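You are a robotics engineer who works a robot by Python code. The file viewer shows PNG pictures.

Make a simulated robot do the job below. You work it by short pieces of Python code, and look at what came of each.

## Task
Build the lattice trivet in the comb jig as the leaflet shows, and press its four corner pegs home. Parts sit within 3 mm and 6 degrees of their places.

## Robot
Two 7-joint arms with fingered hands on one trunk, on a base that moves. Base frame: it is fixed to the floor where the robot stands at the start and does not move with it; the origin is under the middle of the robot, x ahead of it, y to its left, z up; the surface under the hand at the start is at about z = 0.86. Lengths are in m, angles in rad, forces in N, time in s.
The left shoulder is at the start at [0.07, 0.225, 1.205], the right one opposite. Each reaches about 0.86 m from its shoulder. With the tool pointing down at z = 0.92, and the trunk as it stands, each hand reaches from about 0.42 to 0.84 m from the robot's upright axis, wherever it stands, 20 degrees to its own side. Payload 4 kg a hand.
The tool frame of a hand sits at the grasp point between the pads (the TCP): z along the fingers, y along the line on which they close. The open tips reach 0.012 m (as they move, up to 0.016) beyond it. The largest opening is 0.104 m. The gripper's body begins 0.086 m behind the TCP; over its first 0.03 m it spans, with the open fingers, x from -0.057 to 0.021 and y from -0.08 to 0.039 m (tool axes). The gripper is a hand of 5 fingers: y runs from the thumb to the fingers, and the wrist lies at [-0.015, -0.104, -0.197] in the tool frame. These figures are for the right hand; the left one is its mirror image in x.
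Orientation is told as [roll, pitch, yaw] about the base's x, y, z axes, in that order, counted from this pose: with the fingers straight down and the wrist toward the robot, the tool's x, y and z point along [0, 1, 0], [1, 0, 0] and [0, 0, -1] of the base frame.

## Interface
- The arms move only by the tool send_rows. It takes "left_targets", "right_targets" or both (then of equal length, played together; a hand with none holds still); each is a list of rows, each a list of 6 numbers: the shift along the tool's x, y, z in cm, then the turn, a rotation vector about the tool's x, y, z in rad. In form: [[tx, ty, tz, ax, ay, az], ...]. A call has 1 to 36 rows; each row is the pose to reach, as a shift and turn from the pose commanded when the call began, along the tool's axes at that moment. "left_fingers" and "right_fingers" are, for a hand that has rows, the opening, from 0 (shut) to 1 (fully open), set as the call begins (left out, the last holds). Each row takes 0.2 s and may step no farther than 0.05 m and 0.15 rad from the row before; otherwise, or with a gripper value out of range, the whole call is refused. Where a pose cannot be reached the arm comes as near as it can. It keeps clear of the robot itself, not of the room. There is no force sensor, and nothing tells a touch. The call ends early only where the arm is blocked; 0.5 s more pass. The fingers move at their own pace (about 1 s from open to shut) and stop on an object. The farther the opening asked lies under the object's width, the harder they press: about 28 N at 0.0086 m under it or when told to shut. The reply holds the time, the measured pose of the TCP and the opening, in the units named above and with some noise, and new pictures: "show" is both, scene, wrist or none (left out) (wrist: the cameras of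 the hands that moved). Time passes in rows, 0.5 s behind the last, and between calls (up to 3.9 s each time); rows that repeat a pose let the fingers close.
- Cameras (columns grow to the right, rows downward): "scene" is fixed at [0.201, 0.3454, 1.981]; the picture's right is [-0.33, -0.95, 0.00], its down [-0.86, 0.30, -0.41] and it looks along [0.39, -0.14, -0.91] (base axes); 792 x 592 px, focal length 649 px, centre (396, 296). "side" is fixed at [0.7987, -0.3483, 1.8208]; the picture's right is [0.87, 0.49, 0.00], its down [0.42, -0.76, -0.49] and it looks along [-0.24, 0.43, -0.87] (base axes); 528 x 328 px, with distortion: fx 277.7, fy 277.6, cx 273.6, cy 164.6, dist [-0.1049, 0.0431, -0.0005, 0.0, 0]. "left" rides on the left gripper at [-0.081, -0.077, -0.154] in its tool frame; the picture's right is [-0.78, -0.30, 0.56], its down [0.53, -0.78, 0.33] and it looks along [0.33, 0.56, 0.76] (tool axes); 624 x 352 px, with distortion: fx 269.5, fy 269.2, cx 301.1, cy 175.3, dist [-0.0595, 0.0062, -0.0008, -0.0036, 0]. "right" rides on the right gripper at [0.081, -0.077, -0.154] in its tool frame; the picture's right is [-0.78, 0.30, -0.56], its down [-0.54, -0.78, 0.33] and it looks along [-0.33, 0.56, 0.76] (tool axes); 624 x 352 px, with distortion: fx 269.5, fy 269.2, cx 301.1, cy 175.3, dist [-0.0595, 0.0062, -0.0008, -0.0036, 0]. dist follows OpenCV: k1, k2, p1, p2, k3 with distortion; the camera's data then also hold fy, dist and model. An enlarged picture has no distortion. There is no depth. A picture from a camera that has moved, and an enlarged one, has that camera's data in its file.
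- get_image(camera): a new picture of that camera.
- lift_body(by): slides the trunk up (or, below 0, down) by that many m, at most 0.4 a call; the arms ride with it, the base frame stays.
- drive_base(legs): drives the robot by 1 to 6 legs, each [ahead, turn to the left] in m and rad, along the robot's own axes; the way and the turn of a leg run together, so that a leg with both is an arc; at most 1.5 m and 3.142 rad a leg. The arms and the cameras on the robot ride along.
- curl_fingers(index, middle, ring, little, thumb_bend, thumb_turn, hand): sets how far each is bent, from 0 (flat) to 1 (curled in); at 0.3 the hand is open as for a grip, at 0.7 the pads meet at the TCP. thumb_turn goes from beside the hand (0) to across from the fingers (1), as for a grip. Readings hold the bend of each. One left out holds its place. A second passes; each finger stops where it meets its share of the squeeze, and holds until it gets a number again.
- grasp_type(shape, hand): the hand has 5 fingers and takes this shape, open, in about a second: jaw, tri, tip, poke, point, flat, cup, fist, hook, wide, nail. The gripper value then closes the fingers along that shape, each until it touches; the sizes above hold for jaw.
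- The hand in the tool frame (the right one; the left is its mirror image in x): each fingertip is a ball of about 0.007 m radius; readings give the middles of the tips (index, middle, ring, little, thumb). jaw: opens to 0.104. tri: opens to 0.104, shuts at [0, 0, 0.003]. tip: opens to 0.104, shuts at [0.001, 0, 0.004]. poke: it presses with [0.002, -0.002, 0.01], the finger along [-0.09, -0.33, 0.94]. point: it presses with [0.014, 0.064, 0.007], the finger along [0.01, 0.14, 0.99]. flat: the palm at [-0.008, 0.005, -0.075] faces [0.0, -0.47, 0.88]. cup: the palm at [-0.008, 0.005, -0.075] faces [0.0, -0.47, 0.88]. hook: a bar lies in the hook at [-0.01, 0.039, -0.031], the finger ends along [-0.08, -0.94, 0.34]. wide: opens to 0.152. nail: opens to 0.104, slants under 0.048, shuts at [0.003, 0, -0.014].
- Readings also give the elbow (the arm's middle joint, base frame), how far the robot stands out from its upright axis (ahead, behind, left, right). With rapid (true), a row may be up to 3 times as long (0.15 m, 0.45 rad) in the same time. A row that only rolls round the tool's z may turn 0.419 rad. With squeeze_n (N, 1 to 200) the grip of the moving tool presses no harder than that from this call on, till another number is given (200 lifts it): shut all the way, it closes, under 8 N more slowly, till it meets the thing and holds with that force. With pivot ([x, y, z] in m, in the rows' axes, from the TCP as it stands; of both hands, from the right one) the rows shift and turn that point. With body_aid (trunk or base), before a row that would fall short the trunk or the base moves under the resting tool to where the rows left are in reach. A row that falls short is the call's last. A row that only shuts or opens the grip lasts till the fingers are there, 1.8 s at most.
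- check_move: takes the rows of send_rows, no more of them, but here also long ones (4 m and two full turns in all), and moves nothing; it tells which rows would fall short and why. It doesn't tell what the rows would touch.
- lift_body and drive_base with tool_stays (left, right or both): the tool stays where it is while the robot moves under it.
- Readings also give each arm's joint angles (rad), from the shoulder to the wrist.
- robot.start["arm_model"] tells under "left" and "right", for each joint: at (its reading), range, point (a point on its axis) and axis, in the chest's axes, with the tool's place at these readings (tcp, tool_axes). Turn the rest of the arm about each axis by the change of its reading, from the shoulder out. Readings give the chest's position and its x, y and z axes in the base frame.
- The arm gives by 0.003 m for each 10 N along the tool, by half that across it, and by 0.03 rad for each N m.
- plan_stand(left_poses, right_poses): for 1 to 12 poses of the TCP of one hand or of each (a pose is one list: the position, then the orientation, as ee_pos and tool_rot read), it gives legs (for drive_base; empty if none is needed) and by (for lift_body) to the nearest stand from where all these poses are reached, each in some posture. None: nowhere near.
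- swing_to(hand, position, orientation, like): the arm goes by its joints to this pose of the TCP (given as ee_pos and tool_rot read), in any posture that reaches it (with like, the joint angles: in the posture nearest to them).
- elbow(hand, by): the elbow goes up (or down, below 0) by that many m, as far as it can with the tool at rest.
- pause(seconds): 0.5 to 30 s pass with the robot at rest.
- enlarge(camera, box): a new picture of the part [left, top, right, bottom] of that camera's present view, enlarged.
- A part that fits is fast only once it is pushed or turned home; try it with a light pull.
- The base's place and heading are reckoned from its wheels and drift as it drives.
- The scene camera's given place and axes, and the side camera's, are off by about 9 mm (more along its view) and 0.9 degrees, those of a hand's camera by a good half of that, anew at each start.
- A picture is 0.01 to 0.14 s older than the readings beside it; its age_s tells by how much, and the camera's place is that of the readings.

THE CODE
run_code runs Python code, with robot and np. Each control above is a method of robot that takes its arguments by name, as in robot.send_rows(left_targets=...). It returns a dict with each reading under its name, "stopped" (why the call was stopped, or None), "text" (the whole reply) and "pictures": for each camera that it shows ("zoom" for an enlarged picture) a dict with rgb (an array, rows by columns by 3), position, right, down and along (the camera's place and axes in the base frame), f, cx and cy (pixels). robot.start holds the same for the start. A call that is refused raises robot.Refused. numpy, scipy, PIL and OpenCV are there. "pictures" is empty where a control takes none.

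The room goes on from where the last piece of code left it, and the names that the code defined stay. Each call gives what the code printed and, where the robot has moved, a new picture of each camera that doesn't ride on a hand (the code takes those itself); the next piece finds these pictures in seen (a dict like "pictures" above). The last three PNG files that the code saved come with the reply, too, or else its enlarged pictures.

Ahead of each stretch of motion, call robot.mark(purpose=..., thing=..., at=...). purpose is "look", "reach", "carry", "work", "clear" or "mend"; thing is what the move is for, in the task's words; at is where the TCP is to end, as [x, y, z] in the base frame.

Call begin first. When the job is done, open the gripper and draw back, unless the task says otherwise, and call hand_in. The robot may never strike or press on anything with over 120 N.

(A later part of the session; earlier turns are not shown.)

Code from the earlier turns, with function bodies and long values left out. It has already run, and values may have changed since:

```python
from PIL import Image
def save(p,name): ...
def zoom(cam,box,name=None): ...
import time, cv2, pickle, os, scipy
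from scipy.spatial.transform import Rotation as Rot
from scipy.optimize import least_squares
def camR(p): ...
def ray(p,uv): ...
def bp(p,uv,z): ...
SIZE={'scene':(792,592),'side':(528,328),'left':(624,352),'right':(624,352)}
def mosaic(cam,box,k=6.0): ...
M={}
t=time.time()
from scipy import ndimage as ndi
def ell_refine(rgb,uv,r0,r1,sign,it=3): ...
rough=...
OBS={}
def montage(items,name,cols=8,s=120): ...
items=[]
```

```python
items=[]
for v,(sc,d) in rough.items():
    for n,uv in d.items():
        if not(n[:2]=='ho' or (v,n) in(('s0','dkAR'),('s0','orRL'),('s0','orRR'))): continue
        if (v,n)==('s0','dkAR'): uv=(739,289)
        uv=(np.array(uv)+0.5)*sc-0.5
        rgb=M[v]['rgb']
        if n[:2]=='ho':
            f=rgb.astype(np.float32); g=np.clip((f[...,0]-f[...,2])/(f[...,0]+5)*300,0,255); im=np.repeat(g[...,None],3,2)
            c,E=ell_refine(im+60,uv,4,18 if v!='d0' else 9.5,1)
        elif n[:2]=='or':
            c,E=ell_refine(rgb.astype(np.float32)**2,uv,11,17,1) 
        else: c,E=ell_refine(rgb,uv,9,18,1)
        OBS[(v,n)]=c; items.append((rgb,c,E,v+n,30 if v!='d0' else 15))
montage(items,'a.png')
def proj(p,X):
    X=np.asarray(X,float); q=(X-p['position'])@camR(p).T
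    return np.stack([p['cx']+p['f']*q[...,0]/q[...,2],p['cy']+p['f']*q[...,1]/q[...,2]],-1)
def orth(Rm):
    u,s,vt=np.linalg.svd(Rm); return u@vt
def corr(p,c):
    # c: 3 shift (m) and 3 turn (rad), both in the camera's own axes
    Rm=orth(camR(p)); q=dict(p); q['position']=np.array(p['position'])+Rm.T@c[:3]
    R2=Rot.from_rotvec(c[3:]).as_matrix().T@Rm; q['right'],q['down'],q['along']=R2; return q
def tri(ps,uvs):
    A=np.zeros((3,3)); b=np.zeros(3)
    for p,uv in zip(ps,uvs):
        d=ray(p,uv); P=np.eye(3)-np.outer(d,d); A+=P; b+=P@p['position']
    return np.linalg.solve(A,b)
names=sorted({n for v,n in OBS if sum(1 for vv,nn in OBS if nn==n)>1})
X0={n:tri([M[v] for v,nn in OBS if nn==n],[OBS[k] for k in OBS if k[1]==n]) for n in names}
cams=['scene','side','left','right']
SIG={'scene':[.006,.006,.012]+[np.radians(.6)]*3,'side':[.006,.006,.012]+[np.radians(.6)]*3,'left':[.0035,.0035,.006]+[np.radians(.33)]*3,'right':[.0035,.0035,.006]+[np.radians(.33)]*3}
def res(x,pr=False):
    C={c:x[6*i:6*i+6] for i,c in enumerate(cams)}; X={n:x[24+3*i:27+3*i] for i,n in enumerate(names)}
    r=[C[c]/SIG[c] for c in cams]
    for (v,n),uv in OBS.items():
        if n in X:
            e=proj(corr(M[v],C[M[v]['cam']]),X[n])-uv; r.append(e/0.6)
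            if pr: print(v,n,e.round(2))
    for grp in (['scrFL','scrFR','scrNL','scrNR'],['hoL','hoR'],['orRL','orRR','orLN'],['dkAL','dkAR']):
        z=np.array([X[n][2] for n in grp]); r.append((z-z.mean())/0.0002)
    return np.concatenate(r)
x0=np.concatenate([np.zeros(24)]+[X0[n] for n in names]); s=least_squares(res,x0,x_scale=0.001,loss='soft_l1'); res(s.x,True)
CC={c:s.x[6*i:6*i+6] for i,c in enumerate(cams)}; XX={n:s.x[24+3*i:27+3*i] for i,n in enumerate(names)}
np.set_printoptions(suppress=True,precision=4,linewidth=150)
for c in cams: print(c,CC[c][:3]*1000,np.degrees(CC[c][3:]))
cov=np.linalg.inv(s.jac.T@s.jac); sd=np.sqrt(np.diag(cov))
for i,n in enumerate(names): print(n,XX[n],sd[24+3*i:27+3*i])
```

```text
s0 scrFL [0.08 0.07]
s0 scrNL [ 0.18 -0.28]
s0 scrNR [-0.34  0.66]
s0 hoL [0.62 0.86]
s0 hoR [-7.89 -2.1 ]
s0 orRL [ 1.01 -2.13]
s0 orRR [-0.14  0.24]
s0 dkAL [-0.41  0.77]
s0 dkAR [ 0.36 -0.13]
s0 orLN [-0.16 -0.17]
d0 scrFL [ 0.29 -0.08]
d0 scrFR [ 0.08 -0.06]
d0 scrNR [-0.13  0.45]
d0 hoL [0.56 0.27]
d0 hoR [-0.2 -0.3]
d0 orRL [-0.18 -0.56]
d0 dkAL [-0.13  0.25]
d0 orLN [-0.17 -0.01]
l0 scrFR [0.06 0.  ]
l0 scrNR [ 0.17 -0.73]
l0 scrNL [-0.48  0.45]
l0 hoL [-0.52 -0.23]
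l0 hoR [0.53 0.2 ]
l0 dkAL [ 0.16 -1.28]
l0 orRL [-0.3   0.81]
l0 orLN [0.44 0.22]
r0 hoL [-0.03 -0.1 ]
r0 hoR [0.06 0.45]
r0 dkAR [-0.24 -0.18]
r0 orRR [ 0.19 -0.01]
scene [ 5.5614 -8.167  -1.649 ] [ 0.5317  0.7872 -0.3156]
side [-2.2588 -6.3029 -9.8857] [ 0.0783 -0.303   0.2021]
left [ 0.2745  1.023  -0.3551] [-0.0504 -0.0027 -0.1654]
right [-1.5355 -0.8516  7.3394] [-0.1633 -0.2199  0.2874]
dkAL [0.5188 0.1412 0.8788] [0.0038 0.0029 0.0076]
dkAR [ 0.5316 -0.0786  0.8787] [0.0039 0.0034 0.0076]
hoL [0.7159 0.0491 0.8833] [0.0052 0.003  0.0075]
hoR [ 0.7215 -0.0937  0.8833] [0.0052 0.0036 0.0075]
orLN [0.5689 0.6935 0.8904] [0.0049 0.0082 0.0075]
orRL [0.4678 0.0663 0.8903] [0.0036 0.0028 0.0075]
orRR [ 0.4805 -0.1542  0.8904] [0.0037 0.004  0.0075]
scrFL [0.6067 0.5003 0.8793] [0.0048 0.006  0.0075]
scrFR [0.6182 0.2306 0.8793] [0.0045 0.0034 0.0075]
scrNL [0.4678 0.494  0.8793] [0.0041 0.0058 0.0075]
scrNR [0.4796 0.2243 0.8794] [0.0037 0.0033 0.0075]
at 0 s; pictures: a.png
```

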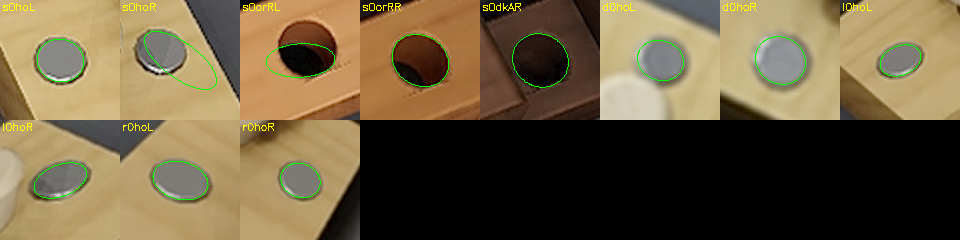

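```python
OBS[('s0','hoR')]=OBS[('s0','hoR')]+[-9.7,-4.3]; OBS[('s0','orRL')]=OBS[('s0','orRL')]+[3.4,-5.6]
s=least_squares(res,s.x,x_scale=0.001,loss='soft_l1'); print(np.abs(res(s.x)).max())
CC={c:s.x[6*i:6*i+6] for i,c in enumerate(cams)}; XX={n:s.x[24+3*i:27+3*i] for i,n in enumerate(names)}
for c in cams: print(c,CC[c][:3]*1000,np.degrees(CC[c][3:]))
for n in names: print(n,XX[n])
def cal(p,cam=None): return corr(p,CC[cam or p['cam']])
def ortho(p,z,xr,yr,res=0.0005,grid=0.05,gam=0.75,name=None,org=(0,0),ang=0.0,draw=None):
    # up = +x, left = +y ; optional local frame
    xs=np.arange(xr[1],xr[0],-res); ys=np.arange(yr[1],yr[0],-res)
    A,B=np.meshgrid(xs,ys,indexing='ij'); c,sn=np.cos(ang),np.sin(ang)
    P=np.stack([org[0]+c*A-sn*B,org[1]+sn*A+c*B,np.full_like(A,z)],-1); uv=proj(p,P).astype(np.float32)
    src=p['rgb']
    sc=np.linalg.norm(uv[len(xs)//2,len(ys)//2]-uv[len(xs)//2+1,len(ys)//2])
    if sc>1.3: src=cv2.GaussianBlur(src,(0,0),0.4*sc)
    im=cv2.remap(src,uv[...,0],uv[...,1],cv2.INTER_CUBIC); im=(255*(im/255.)**gam).astype(np.uint8)
    if grid:
        ov=im.copy()
        for x in np.arange(np.ceil(xr[0]/grid)*grid,xr[1],grid):
            i=int(round((xr[1]-x)/res)); cv2.line(ov,(0,i),(im.shape[1],i),(0,255,255),1); cv2.putText(im,'%.0f'%(x*1000),(2,i-2),0,0.4,(0,255,255),1); cv2.putText(ov,'%.0f'%(x*1000),(2,i-2),0,0.4,(0,255,255),1)
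        for y in np.arange(np.ceil(yr[0]/grid)*grid,yr[1],grid):
            j=int(round((yr[1]-y)/res)); cv2.line(ov,(j,0),(j,im.shape[0]),(0,255,255),1); cv2.putText(im,'%.0f'%(y*1000),(j+2,10),0,0.4,(0,255,255),1); cv2.putText(ov,'%.0f'%(y*1000),(j+2,10),0,0.4,(0,255,255),1)
        im=cv2.addWeighted(im,0.7,ov,0.3,0)
    if name: Image.fromarray(im).save(name)
    return im
ortho(cal(M['s0']),0.89,(0.36,0.92),(-0.25,0.25),name='a.png');
ortho(cal(M['s0']),0.89,(0.36,0.92),(0.25,0.8),name='b.png');
ortho(cal(M['d0']),0.89,(0.36,0.72),(0.15,0.56),name='c.png');
```

```text
1.7163714390925355
scene [ 2.0202 -4.9534 -1.2577] [ 0.639   1.0298 -0.3736]
side [ -2.5194  -6.0934 -10.3361] [ 0.0242 -0.3626  0.1032]
left [ 0.0646 -0.3976 -0.5458] [-0.2772  0.2235 -0.2161]
right [-2.179   0.1757  5.775 ] [-0.1387  0.0898  0.1331]
dkAL [0.5179 0.1398 0.8778]
dkAR [ 0.5306 -0.0802  0.8777]
hoL [0.7151 0.0478 0.8829]
hoR [ 0.7214 -0.0951  0.8829]
orLN [0.5673 0.6914 0.8899]
orRL [0.4673 0.0642 0.8899]
orRR [ 0.4794 -0.1559  0.8899]
scrFL [0.6053 0.4989 0.8785]
scrFR [0.6174 0.2293 0.8785]
scrNL [0.4665 0.4927 0.8785]
scrNR [0.4785 0.223  0.8785]
at 0 s; pictures: a.png, b.png, c.png
```

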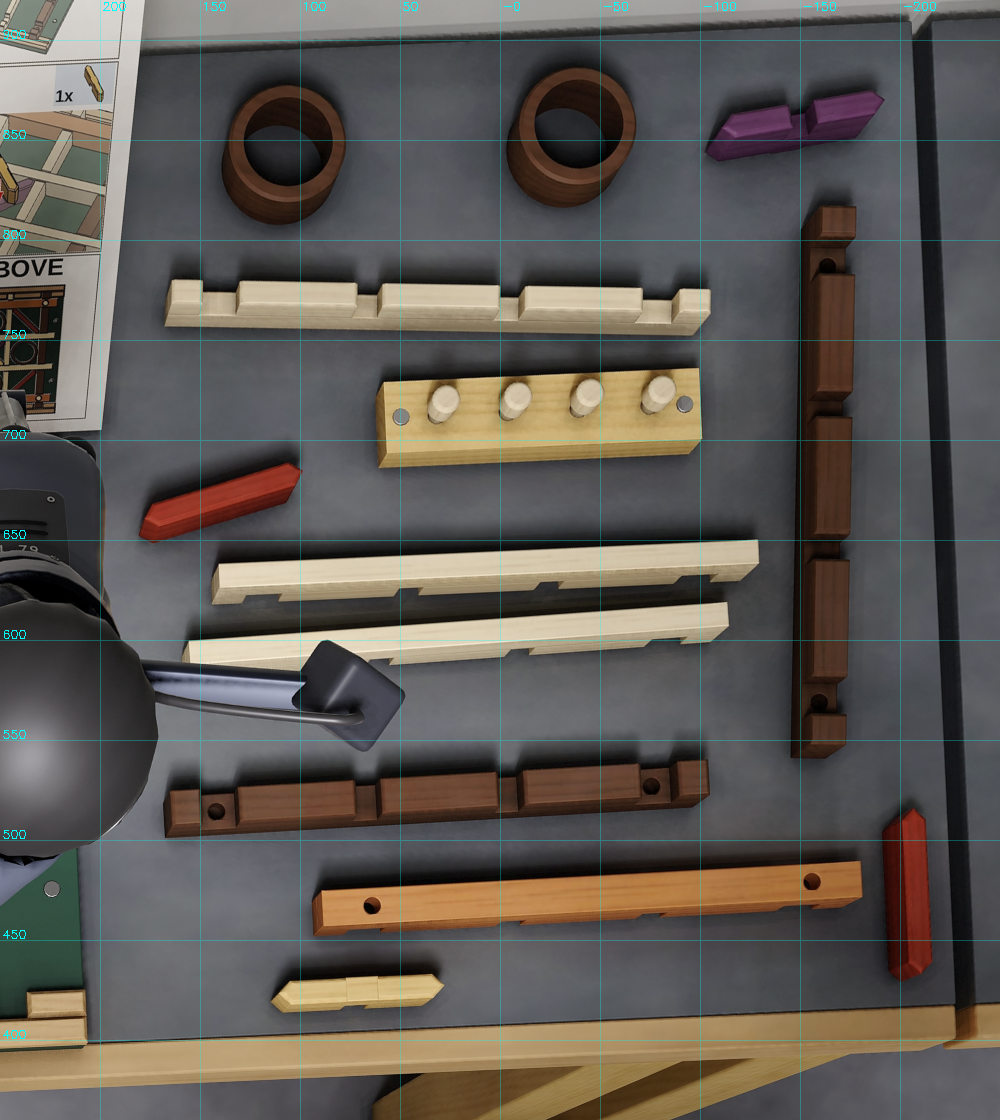

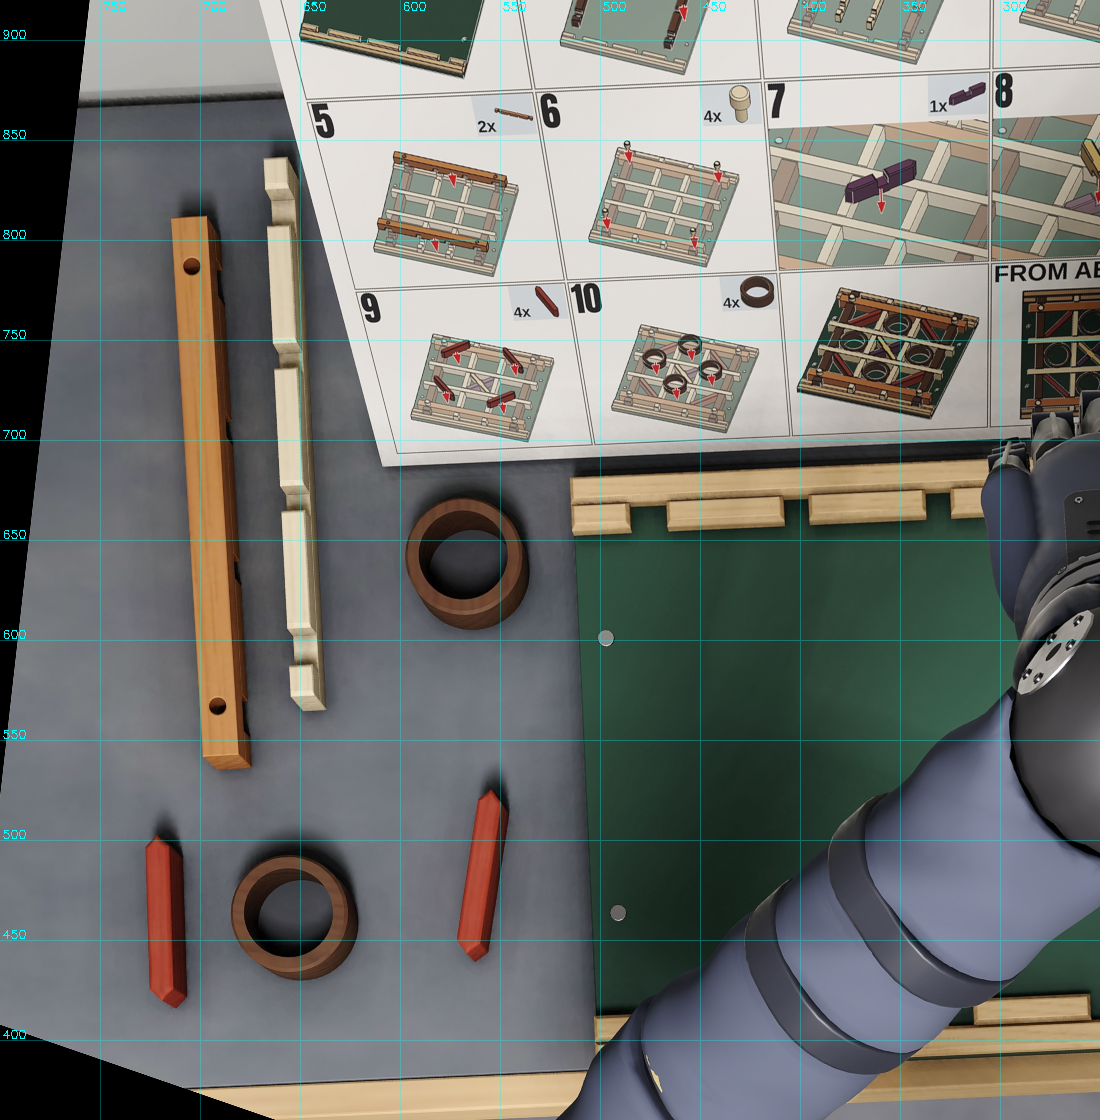

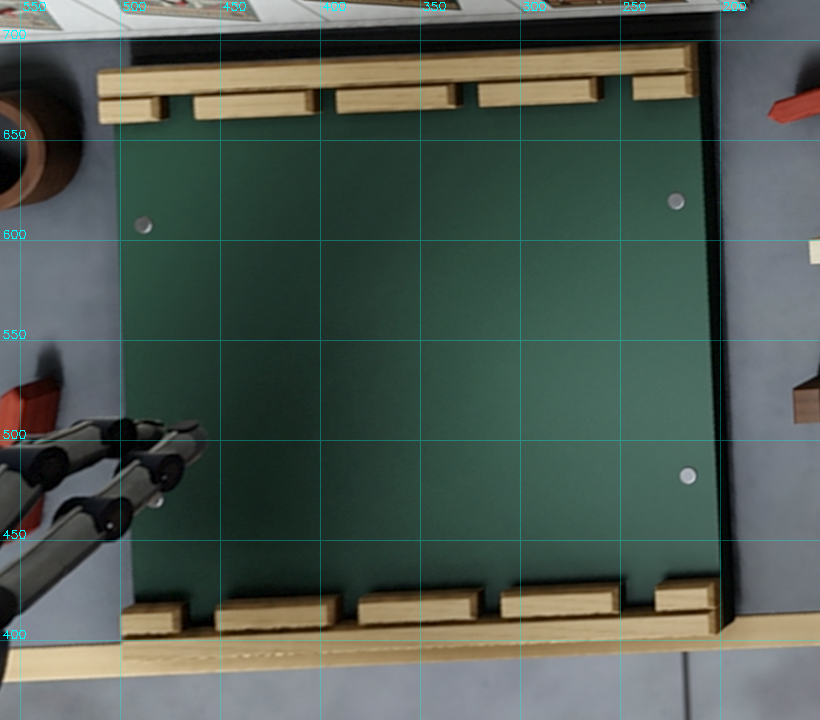

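```python
def crop(p,X,half,size=500,gam=0.75):
    # crop round a 3D point, half = half width in m
    c=proj(p,X); d=np.linalg.norm(np.array(X)-p['position']); h=half*p['f']/d
    k=size/(2*h); Mx=np.array([[k,0,size/2-k*c[0]],[0,k,size/2-k*c[1]]])
    im=cv2.warpAffine(p['rgb'],Mx,(size,size),flags=cv2.INTER_CUBIC)
    return (255*(im/255.)**gam).astype(np.uint8)
def savei(ims,name):
    if isinstance(ims[0],list): im=np.vstack([np.hstack(r) for r in ims])
    else: im=np.hstack(ims)
    Image.fromarray(im).save(name)
zr=zoom('right',[130,85,234,170]); zr['cam']='right'
zl=zoom('left',[420,30,524,100]); zl['cam']='left'
save(zr,'a.png'); save(zl,'b.png')
savei([[crop(cal(M['s0']),[0.425,0.07,0.88],0.05),crop(cal(M['l0']),[0.425,0.08,0.88],0.05)],[crop(cal(M['s0']),[0.86,-0.145,0.88],0.05),crop(cal(M['r0']),[0.86,-0.145,0.88],0.05)]],'c.png')
```

```text
at 0 s; pictures: a.png, b.png, c.png
```

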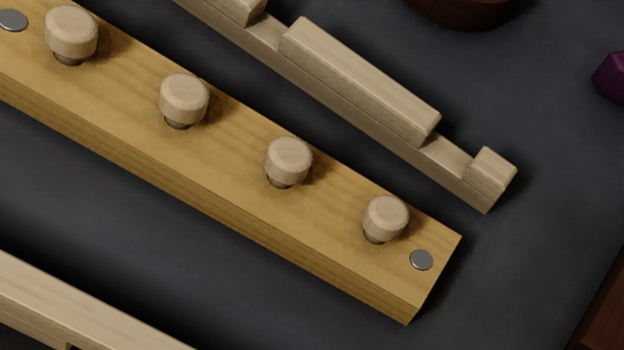

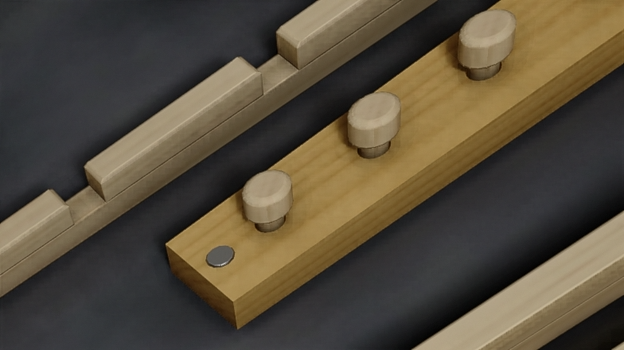

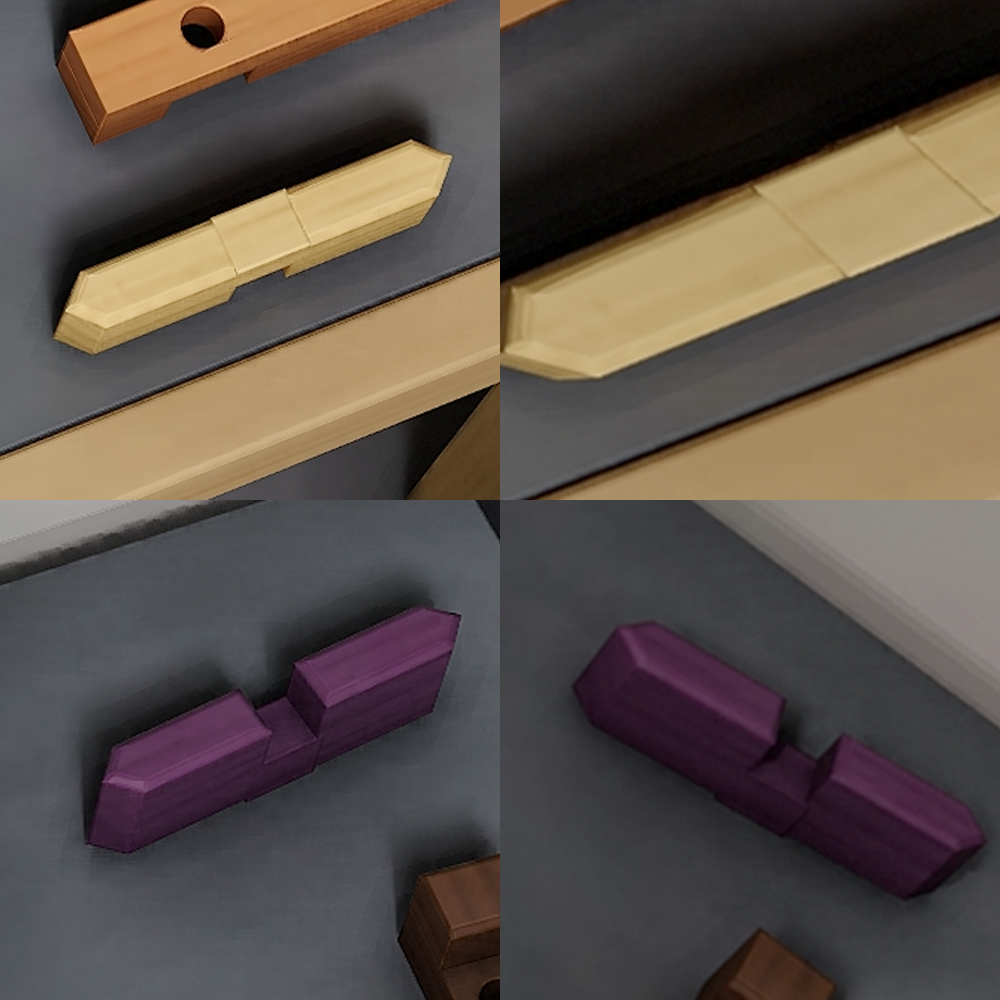

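```python
def planeview(p,O,U,V,ur,vr,res=0.0001,grid=0.005,gam=0.7):
    # picture of the plane O+u*U+v*V ; u to the right, v up ; labels in mm
    us=np.arange(ur[0],ur[1],res); vs=np.arange(vr[1],vr[0],-res)
    A,B=np.meshgrid(us,vs); P=np.array(O)+A[...,None]*np.array(U)+B[...,None]*np.array(V); uv=proj(p,P).astype(np.float32)
    im=cv2.remap(p['rgb'],uv[...,0],uv[...,1],cv2.INTER_CUBIC); im=(255*(im/255.)**gam).astype(np.uint8)
    if grid:
        ov=im.copy()
        for u in np.arange(np.ceil(ur[0]/grid)*grid,ur[1],grid):
            j=int(round((u-ur[0])/res)); cv2.line(ov,(j,0),(j,im.shape[0]),(0,255,255),1)
        for v in np.arange(np.ceil(vr[0]/grid)*grid,vr[1],grid):
            i=int(round((vr[1]-v)/res)); cv2.line(ov,(0,i),(im.shape[1],i),(0,255,255),1)
        im=cv2.addWeighted(im,0.8,ov,0.2,0)
        for u in np.arange(np.ceil(ur[0]/grid)*grid,ur[1],grid):
            cv2.putText(im,'%.0f'%(u*1000),(int(round((u-ur[0])/res))+2,10),0,0.35,(0,255,255),1)
        for v in np.arange(np.ceil(vr[0]/grid)*grid,vr[1],grid):
            cv2.putText(im,'%.0f'%(v*1000),(2,int(round((vr[1]-v)/res))-2),0,0.35,(0,255,255),1)
    return im
cA=(XX['dkAL']+XX['dkAR'])/2; U=(XX['dkAR']-XX['dkAL']); U[2]=0; U/=np.linalg.norm(U); V=np.cross([0,0,1],U); 
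O=cA.copy(); O[2]=0.8899
savei([[planeview(cal(M[k]),O,U,V,(-0.14,-0.02),(-0.018,0.018))] for k in ('s0','l0','d0')],'a.png')
O2=O-V*0.009
savei([[planeview(cal(M[k]),O2,U,[0,0,1],(-0.14,-0.02),(-0.03,0.006))] for k in ('s0',)]+[[planeview(cal(M[k]),O,U,V,(0.02,0.14),(-0.018,0.018))] for k in ('s0','r0')],'b.png')
JC=np.mean([XX[k] for k in('scrFL','scrFR','scrNL','scrNR')],0); d=XX['scrFL']+XX['scrNL']-XX['scrFR']-XX['scrNR']; JA=np.arctan2(-d[0],d[1]); print(JC,np.degrees(JA))
JX=np.array([np.cos(JA),np.sin(JA),0]); JY=np.array([-np.sin(JA),np.cos(JA),0])
O=JC.copy(); O[2]=0.8775
savei([[planeview(cal(M['s0']),O,-JY,JX,(-0.155,-0.02),(0.115,0.165))],[planeview(cal(M['l0']),O,-JY,JX,(0.02,0.155),(-0.155,-0.115))[:,:1350]]],'c.png')
```

```text
[0.542  0.361  0.8785] 2.563353975086023
at 0 s; pictures: a.png, b.png, c.png
```

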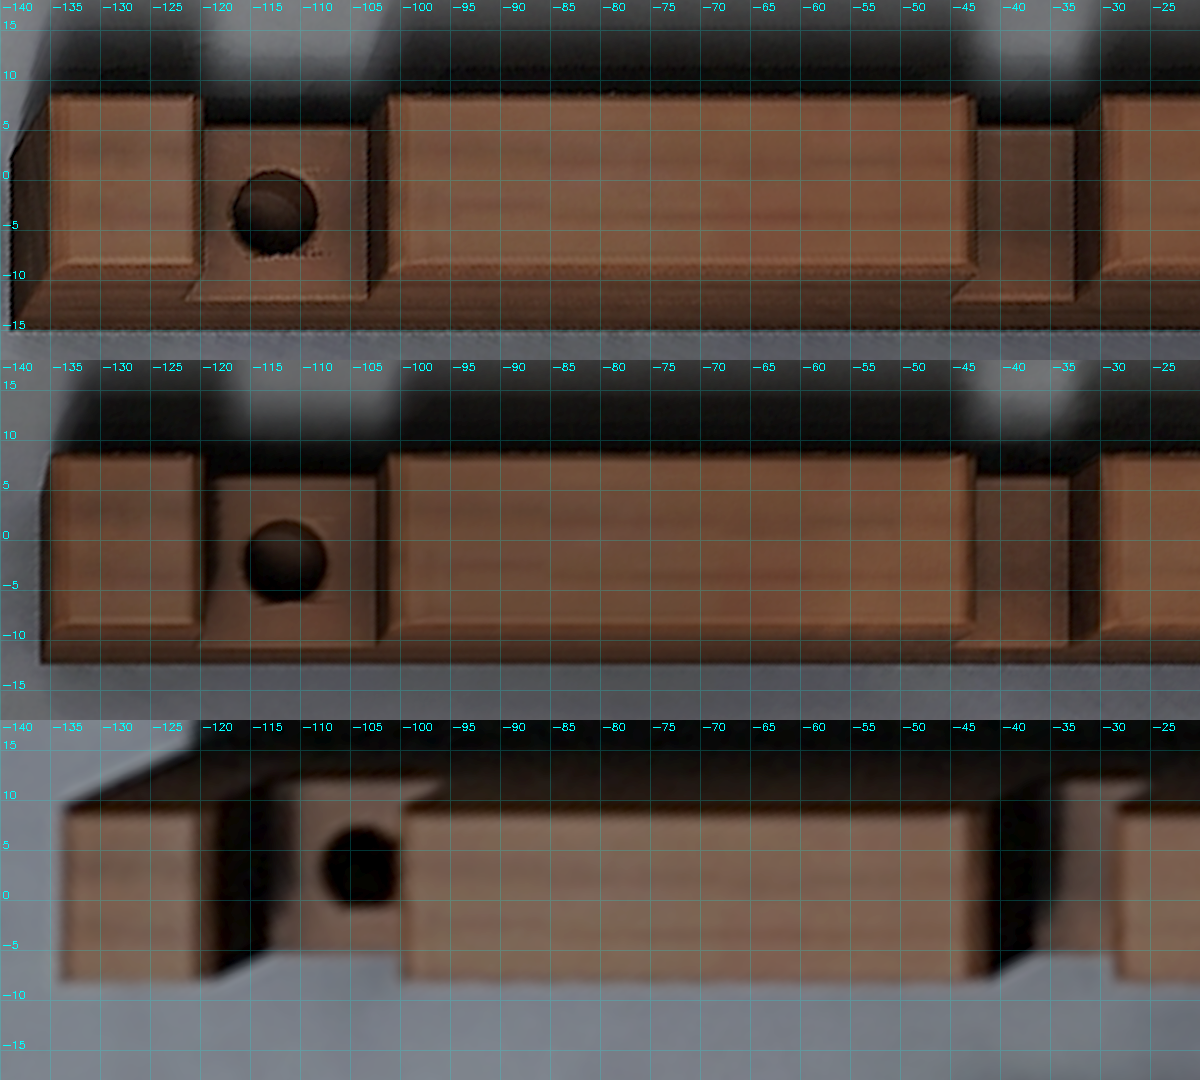

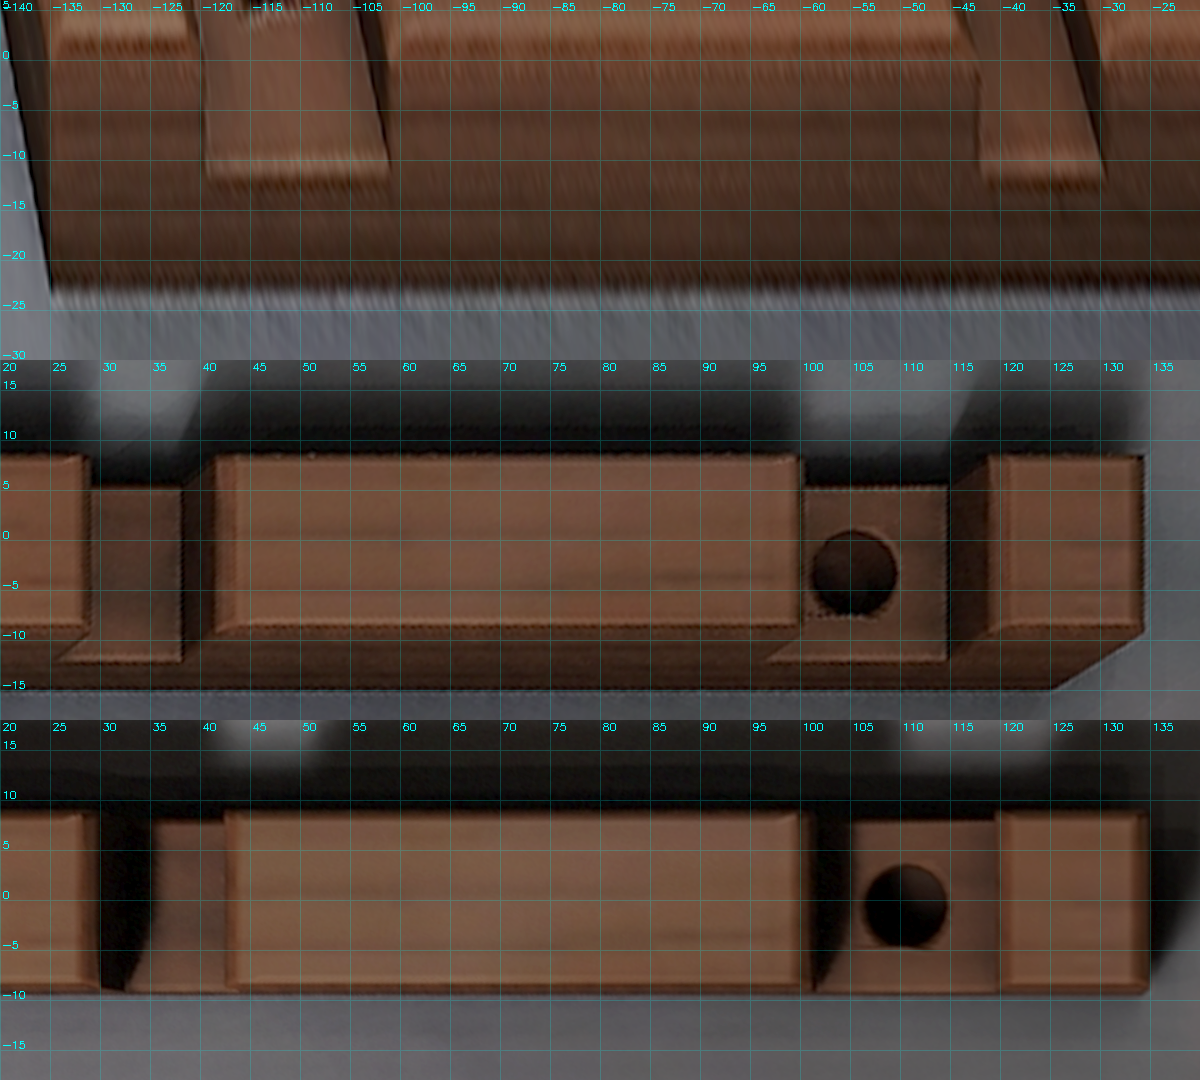

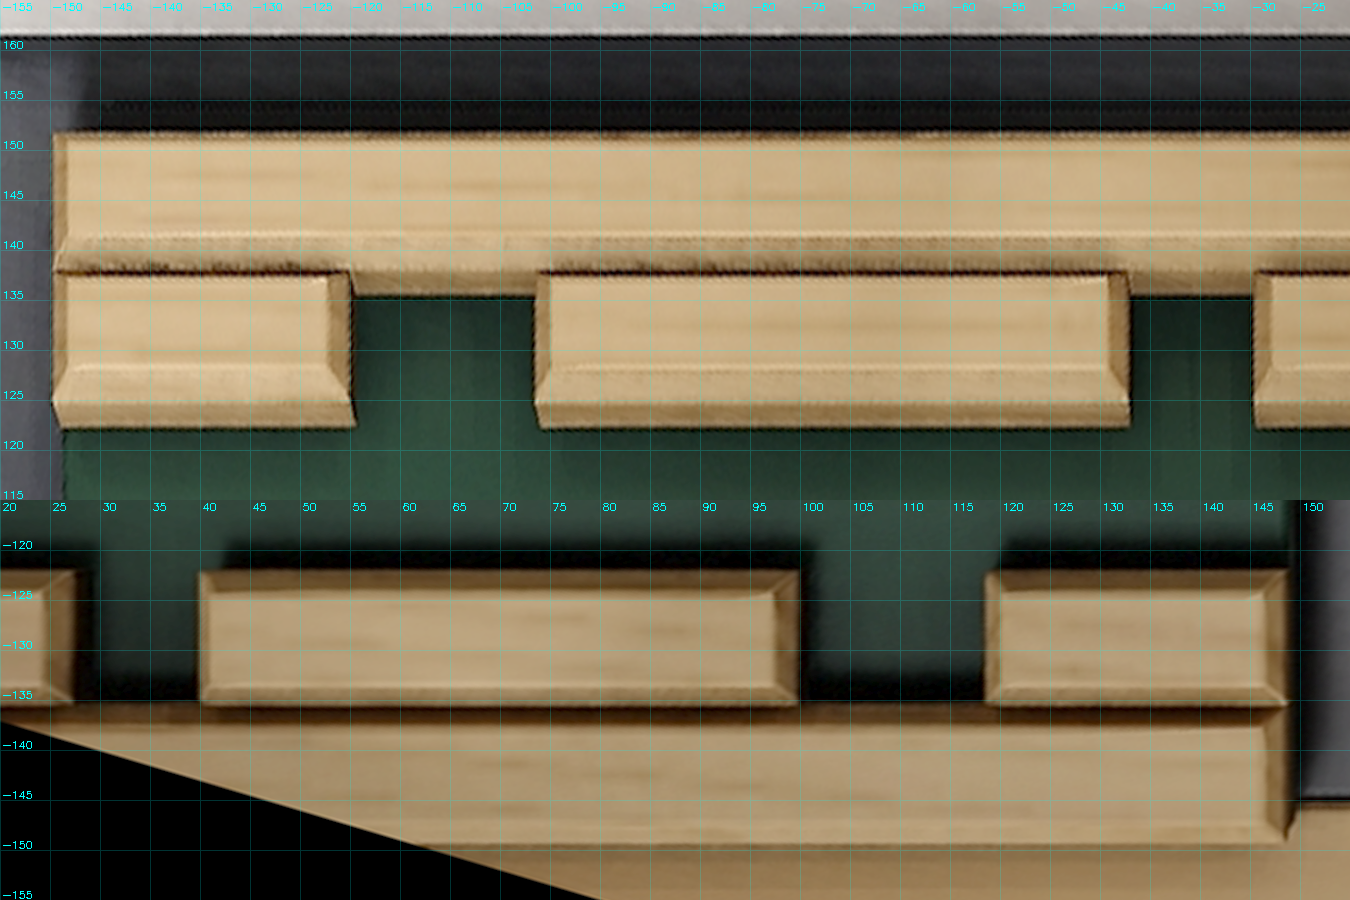

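```python
R0=np.array([[0,1,0],[1,0,0],[0,0,-1.]]).T
def Rtool(rpy): return Rot.from_euler('xyz',rpy).as_matrix()@R0
st=robot.start
def tpose(r,h): return np.array(r[h+'_ee_pos']),Rtool(r[h+'_tool_rot'])
ims=[]
for h,v in(('left','d0'),('right','s0')):
    p,Rm=tpose(st,h); q=cal(M[v]); im=planeview(q,p,Rm[:,1],-Rm[:,2],(-0.1,0.1),(-0.03,0.17),res=0.00033,grid=0.02,gam=0.5)
    tips=np.array(st[h+'_fingertips'])
    for t in tips:
        Xw=p+Rm@t; d=Xw-q['position']; k=((p-q['position'])@Rm[:,0])/(d@Rm[:,0]); Y=Rm.T@(q['position']+k*d-p)
        cv2.circle(im,(int((Y[1]+0.1)/0.00033),int((0.17+Y[2])/0.00033)),int(0.007/0.00033),(255,0,0),1)
    ims.append(im)
savei(ims,'a.png')
ims=[]
for h,v in(('left','l0'),('right','r0')):
    p,Rm=tpose(st,h); q=cal(M[v]); im=q['rgb'].copy(); im=(255*(im/255.)**0.5).astype(np.uint8)
    for t in np.array(st[h+'_fingertips']):
        Xw=p+Rm@t; uv=proj(q,Xw); cv2.circle(im,(int(uv[0]),int(uv[1])),int(0.007*q['f']/np.linalg.norm(Xw-q['position'])),(255,0,0),2)
    ims.append(im[500:1400,0:900] if h=='left' else im[500:1400,600:1500])
Image.fromarray(np.hstack(ims)).resize((1200,600)).save('b.png')
ks,kd,kl=3829/960,1443/1100,1868/1100
s0,d0,l0=cal(M['s0']),cal(M['d0']),cal(M['l0'])
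print('leaf top right',tri([s0,d0],[np.array((426,12))*ks,np.array((880,431))*kd]))
print('leaf bottom right',tri([s0,d0,l0],[np.array((480,232))*ks,np.array((616,521))*kd,np.array((469,349))*kl]))
print('leaf bottom left',tri([s0,d0],[np.array((152,342))*ks,np.array((764,204))*kd]))
print('top left',bp(s0,np.array((37,129))*ks,tri([s0,d0],[np.array((426,12))*ks,np.array((880,431))*kd])[2]))
```

```text
leaf top right [0.8649 0.2042 1.1261]
leaf bottom right [0.7131 0.1981 0.8701]
leaf bottom left [0.6964 0.6133 0.8735]
top left [0.8464 0.6205 1.1261]
at 0 s; pictures: a.png, b.png
```

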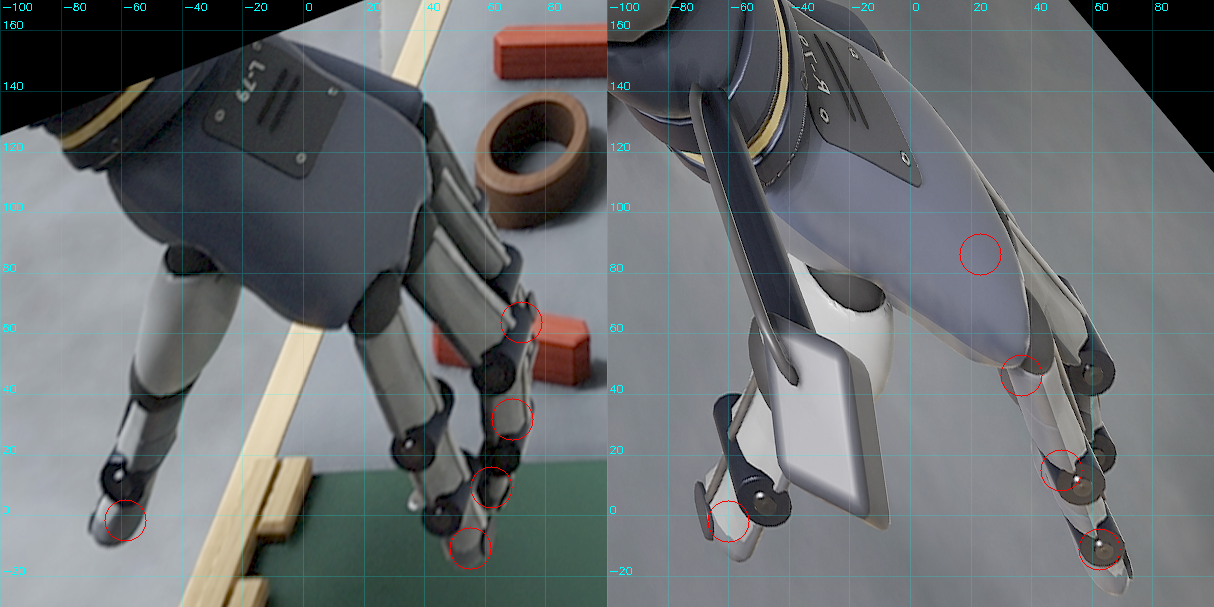

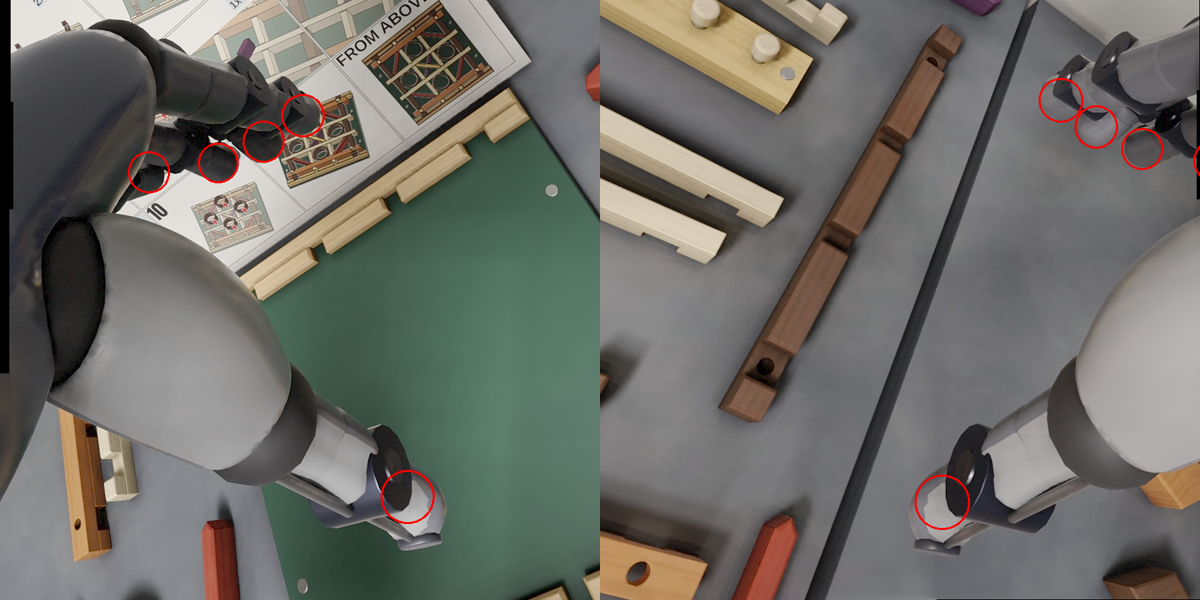

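```python
AM=st['arm_model']
def rodr(a,t):
    a=np.array(a)/np.linalg.norm(a); K=np.array([[0,-a[2],a[1]],[a[2],0,-a[0]],[-a[1],a[0],0]]); return np.eye(3)+np.sin(t)*K+(1-np.cos(t))*K@K
def fk(h,q,full=False):
    m=AM[h]; Rm=np.eye(3); t=np.zeros(3); pts=[]; axs=[]
    for i in range(7):
        p=np.array(m['point'][i]); pts.append(Rm@p+t); axs.append(Rm@np.array(m['axis'][i]))
        Ri=rodr(m['axis'][i],q[i]-m['at'][i]); t=t+Rm@(p-Ri@p); Rm=Rm@Ri
    P=Rm@np.array(m['tcp'])+t; T=Rm@orth(np.array(m['tool_axes']).T)
    return (P,T,np.array(pts),np.array(axs)) if full else (P,T)
def ik(h,P,T,q0=None,it=150):
    m=AM[h]; lo,hi=np.array(m['range']).T; q=np.array(m['at'] if q0 is None else q0,float); mid=(lo+hi)/2
    for k in range(it):
        p,Tq,pts,axs=fk(h,q,True); e=np.r_[P-p,Rot.from_matrix(T@Tq.T).as_rotvec()*0.2]
        J=np.vstack([np.cross(axs,p-pts).T,axs.T*0.2]); Ji=J.T@np.linalg.inv(J@J.T+1e-4*np.eye(6))
        g=-((q-mid)/((hi-lo)/2))**7*0.1
        dq=Ji@e+(np.eye(7)-Ji@J)@g; n=np.abs(dq).max(); dq*=min(1,0.2/max(n,1e-9)); q=np.clip(q+dq,lo,hi)
        if n<2e-3: break
    p,Tq,pts,axs=fk(h,q,True); err=np.linalg.norm(np.r_[P-p,Rot.from_matrix(T@Tq.T).as_rotvec()*0.2])
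    return q,err,np.minimum(q-lo,hi-q),pts
def Ryaw(deg,pitch=0,roll=0):
    # pitch>0 leans the wrist back (away from the fingers' side); roll about the closing line
    return Rot.from_euler('z',deg,degrees=True).as_matrix()@Rot.from_euler('y',-pitch,degrees=True).as_matrix()@Rot.from_euler('x',roll,degrees=True).as_matrix()@R0
def J2W(a,b,z=0.9): return np.array([JC[0],JC[1],z])+a*JX+b*JY
jd=np.degrees(JA)
TASK={'right':dict(darkA=([0.524,0.03,0.885],3),darkB=([0.678,-0.165,0.885],89),lightA=([0.774,0.03,0.885],1),cross=([0.638,0.005,0.885],3),orR=([0.473,-0.046,0.885],3),peg=([0.723,-0.079,0.9],3),purple=([0.862,-0.147,0.885],8),redR2=([0.472,-0.203,0.885],92),ring=([0.857,-0.037,0.885],0),
 pDarkL=(J2W(0,0.11),92.6),pDarkR=(J2W(0,-0.11),92.6),pCrossN=(J2W(-0.036,0),2.6),pCrossF=(J2W(0.036,0),2.6),pOrN=(J2W(-0.11,0),2.6),pegFL=(J2W(0.11,0.11),45),pegNL=(J2W(-0.11,0.11),45),pegNR=(J2W(-0.11,-0.11),45),pRedFL=(J2W(0.072,0.072),47.6),pRedNR=(J2W(-0.072,-0.072),47.6)),
'left':dict(lightB=([0.69,0.655,0.885],-87),orL=([0.677,0.698,0.885],-87),redL1=([0.483,0.558,0.885],-97),redL2=([0.461,0.718,0.885],-88),ringN=([0.463,0.655,0.885],-45),yellow=([0.425,0.07,0.885],2),
 pLight=(J2W(0,0.036),-87.4),pOrF=(J2W(0.11,0),2.6),pYel=(J2W(0,0),-42.4),pRedNL=(J2W(-0.072,0.072),-42.4),pRedFR=(J2W(0.072,-0.072),-42.4))}
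def evalstand(bx,by,hd,cz,verbose=True):
    Rb=Rot.from_euler('z',hd,degrees=True).as_matrix(); out=[]
    for h in TASK:
        for n,(P,yw) in TASK[h].items():
            Pc=Rb.T@(np.array(P)-[bx,by,cz]); T=Rb.T@Ryaw(yw)
            q,err,mg,pts=ik(h,Pc,T)
            out.append((h,n,err,mg.min()))
            if verbose: print(h,n,'err %.3f'%err,'margin %.2f j%d'%(mg.min(),mg.argmin()+1),'sh-wr %.3f'%np.linalg.norm(pts[5]-pts[1]),q.round(2),'wr',pts[5].round(2))
    return out
evalstand(0.09,0.26,0,1.205);
```

```text
right darkA err 0.000 margin 0.18 j4 sh-wr 0.289 [ 0.73  1.15 -1.12  2.33 -2.61  1.25 -1.98] wr [ 0.33 -0.25 -0.12]
right darkB err 0.441 margin 0.00 j7 sh-wr 0.641 [ 1.31  0.55 -0.77  0.11 -1.58  1.64 -3.  ] wr [ 0.61 -0.54 -0.12]
right lightA err 0.000 margin 0.71 j5 sh-wr 0.525 [ 1.42  0.69 -1.71  1.35 -2.15  0.85 -2.23] wr [ 0.58 -0.25 -0.12]
right cross err 0.000 margin 0.46 j5 sh-wr 0.398 [ 1.16  1.05 -1.46  1.93 -2.4   1.02 -2.1 ] wr [ 0.44 -0.28 -0.12]
right orR err 0.000 margin 0.09 j4 sh-wr 0.263 [ 0.4   1.53 -0.92  2.42 -2.62  0.93 -1.96] wr [ 0.28 -0.33 -0.12]
right peg err 0.000 margin 0.54 j7 sh-wr 0.491 [ 1.41  1.01 -1.67  1.52 -2.05  0.78 -2.46] wr [ 0.53 -0.36 -0.11]
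right purple err 0.140 margin 0.00 j7 sh-wr 0.641 [ 1.33  0.42 -1.15  0.18 -1.6   0.8  -3.  ] wr [ 0.66 -0.44 -0.12]
right redR2 err 0.359 margin 0.00 j7 sh-wr 0.528 [ 0.36  0.98 -0.06  1.33 -1.54  1.83 -3.  ] wr [ 0.45 -0.57 -0.12]
right ring err 0.000 margin 0.22 j7 sh-wr 0.612 [ 1.4   0.5  -1.66  0.74 -1.77  0.72 -2.78] wr [ 0.66 -0.31 -0.12]
right pDarkL err 0.093 margin 0.00 j7 sh-wr 0.531 [ 1.36 -0.05 -1.63  1.31 -1.58  0.84 -3.  ] wr [ 0.47  0.11 -0.11]
right pDarkR err 0.139 margin 0.00 j7 sh-wr 0.441 [ 1.2   0.56 -1.41  1.75 -1.57  1.01 -3.  ] wr [ 0.48 -0.11 -0.1 ]
right pCrossN err 0.000 margin 0.37 j2 sh-wr 0.404 [ 1.6  -0.03 -1.94  1.9  -2.28  1.47 -1.1 ] wr [ 0.31  0.08 -0.11]
right pCrossF err 0.000 margin 0.42 j2 sh-wr 0.453 [ 1.55  0.02 -1.88  1.7  -2.29  1.37 -1.32] wr [ 0.38  0.08 -0.11]
right pOrN err 0.000 margin 0.26 j2 sh-wr 0.362 [ 1.65 -0.14 -1.98  2.07 -2.23  1.57 -0.86] wr [ 0.24  0.08 -0.11]
right pegFL err 0.000 margin 0.24 j2 sh-wr 0.564 [ 1.45 -0.16 -1.77  1.12 -2.01  0.82 -2.44] wr [ 0.49  0.13 -0.11]
right pegNL err 0.000 margin 0.26 j2 sh-wr 0.416 [ 1.43 -0.14 -1.82  1.85 -2.42  1.23 -1.73] wr [ 0.27  0.12 -0.11]
right pegNR err 0.000 margin 0.12 j4 sh-wr 0.271 [ 1.16  0.64 -1.63  2.4  -2.56  1.26 -2.09] wr [ 0.28 -0.1  -0.11]
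right pRedFL err 0.000 margin 0.40 j2 sh-wr 0.513 [ 1.48  0.   -1.8   1.41 -2.1   0.83 -2.31] wr [ 0.46  0.09 -0.11]
right pRedNR err 0.000 margin 0.29 j4 sh-wr 0.321 [ 1.27  0.51 -1.67  2.22 -2.47  1.15 -2.12] wr [ 0.32 -0.06 -0.11]
left lightB err 0.000 margin 0.40 j6 sh-wr 0.618 [ 1.12  0.72 -0.88  0.66  1.71 -1.61 -1.69] wr [ 0.61  0.5  -0.12]
left orL err 0.000 margin 0.35 j6 sh-wr 0.627 [ 1.15  0.75 -0.9   0.54  1.72 -1.65 -1.81] wr [ 0.6   0.54 -0.12]
left redL1 err 0.000 margin 0.60 j6 sh-wr 0.411 [ 0.34  1.15 -0.45  1.88  1.78 -1.4  -1.27] wr [ 0.42  0.4  -0.12]
left redL2 err 0.000 margin 0.64 j5 sh-wr 0.476 [ 0.28  1.54 -0.63  1.59  2.22 -1.25 -1.73] wr [ 0.38  0.56 -0.12]
left ringN err 0.000 margin 0.48 j4 sh-wr 0.371 [ 0.42  1.77 -0.98  2.04  2.07 -0.46 -0.89] wr [ 0.31  0.48 -0.12]
left yellow err 0.000 margin 0.07 j2 sh-wr 0.451 [ 1.3  -0.33 -1.8   1.71  0.74 -1.8   2.07] wr [ 0.23 -0.18 -0.12]
left pLight err 0.000 margin 0.62 j4 sh-wr 0.406 [ 0.7   0.78 -0.76  1.9   1.46 -1.34 -0.72] wr [ 0.46  0.24 -0.11]
left pOrF err 0.000 margin 0.46 j6 sh-wr 0.416 [ 0.87  0.52 -1.02  1.85  0.44 -1.54  1.05] wr [ 0.46  0.12 -0.11]
left pYel err 0.000 margin 0.35 j4 sh-wr 0.336 [ 0.65  0.75 -0.87  2.17  0.81 -1.27  0.35] wr [ 0.38  0.18 -0.11]
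left pRedNL err 0.000 margin 0.09 j4 sh-wr 0.264 [ 0.36  1.08 -0.68  2.42  0.86 -1.13  0.35] wr [ 0.31  0.25 -0.11]
left pRedFR err 0.000 margin 0.67 j4 sh-wr 0.420 [ 0.84  0.49 -0.98  1.84  0.79 -1.26  0.32] wr [ 0.46  0.11 -0.11]
at 0 s; pictures: none, as the robot has not moved
```

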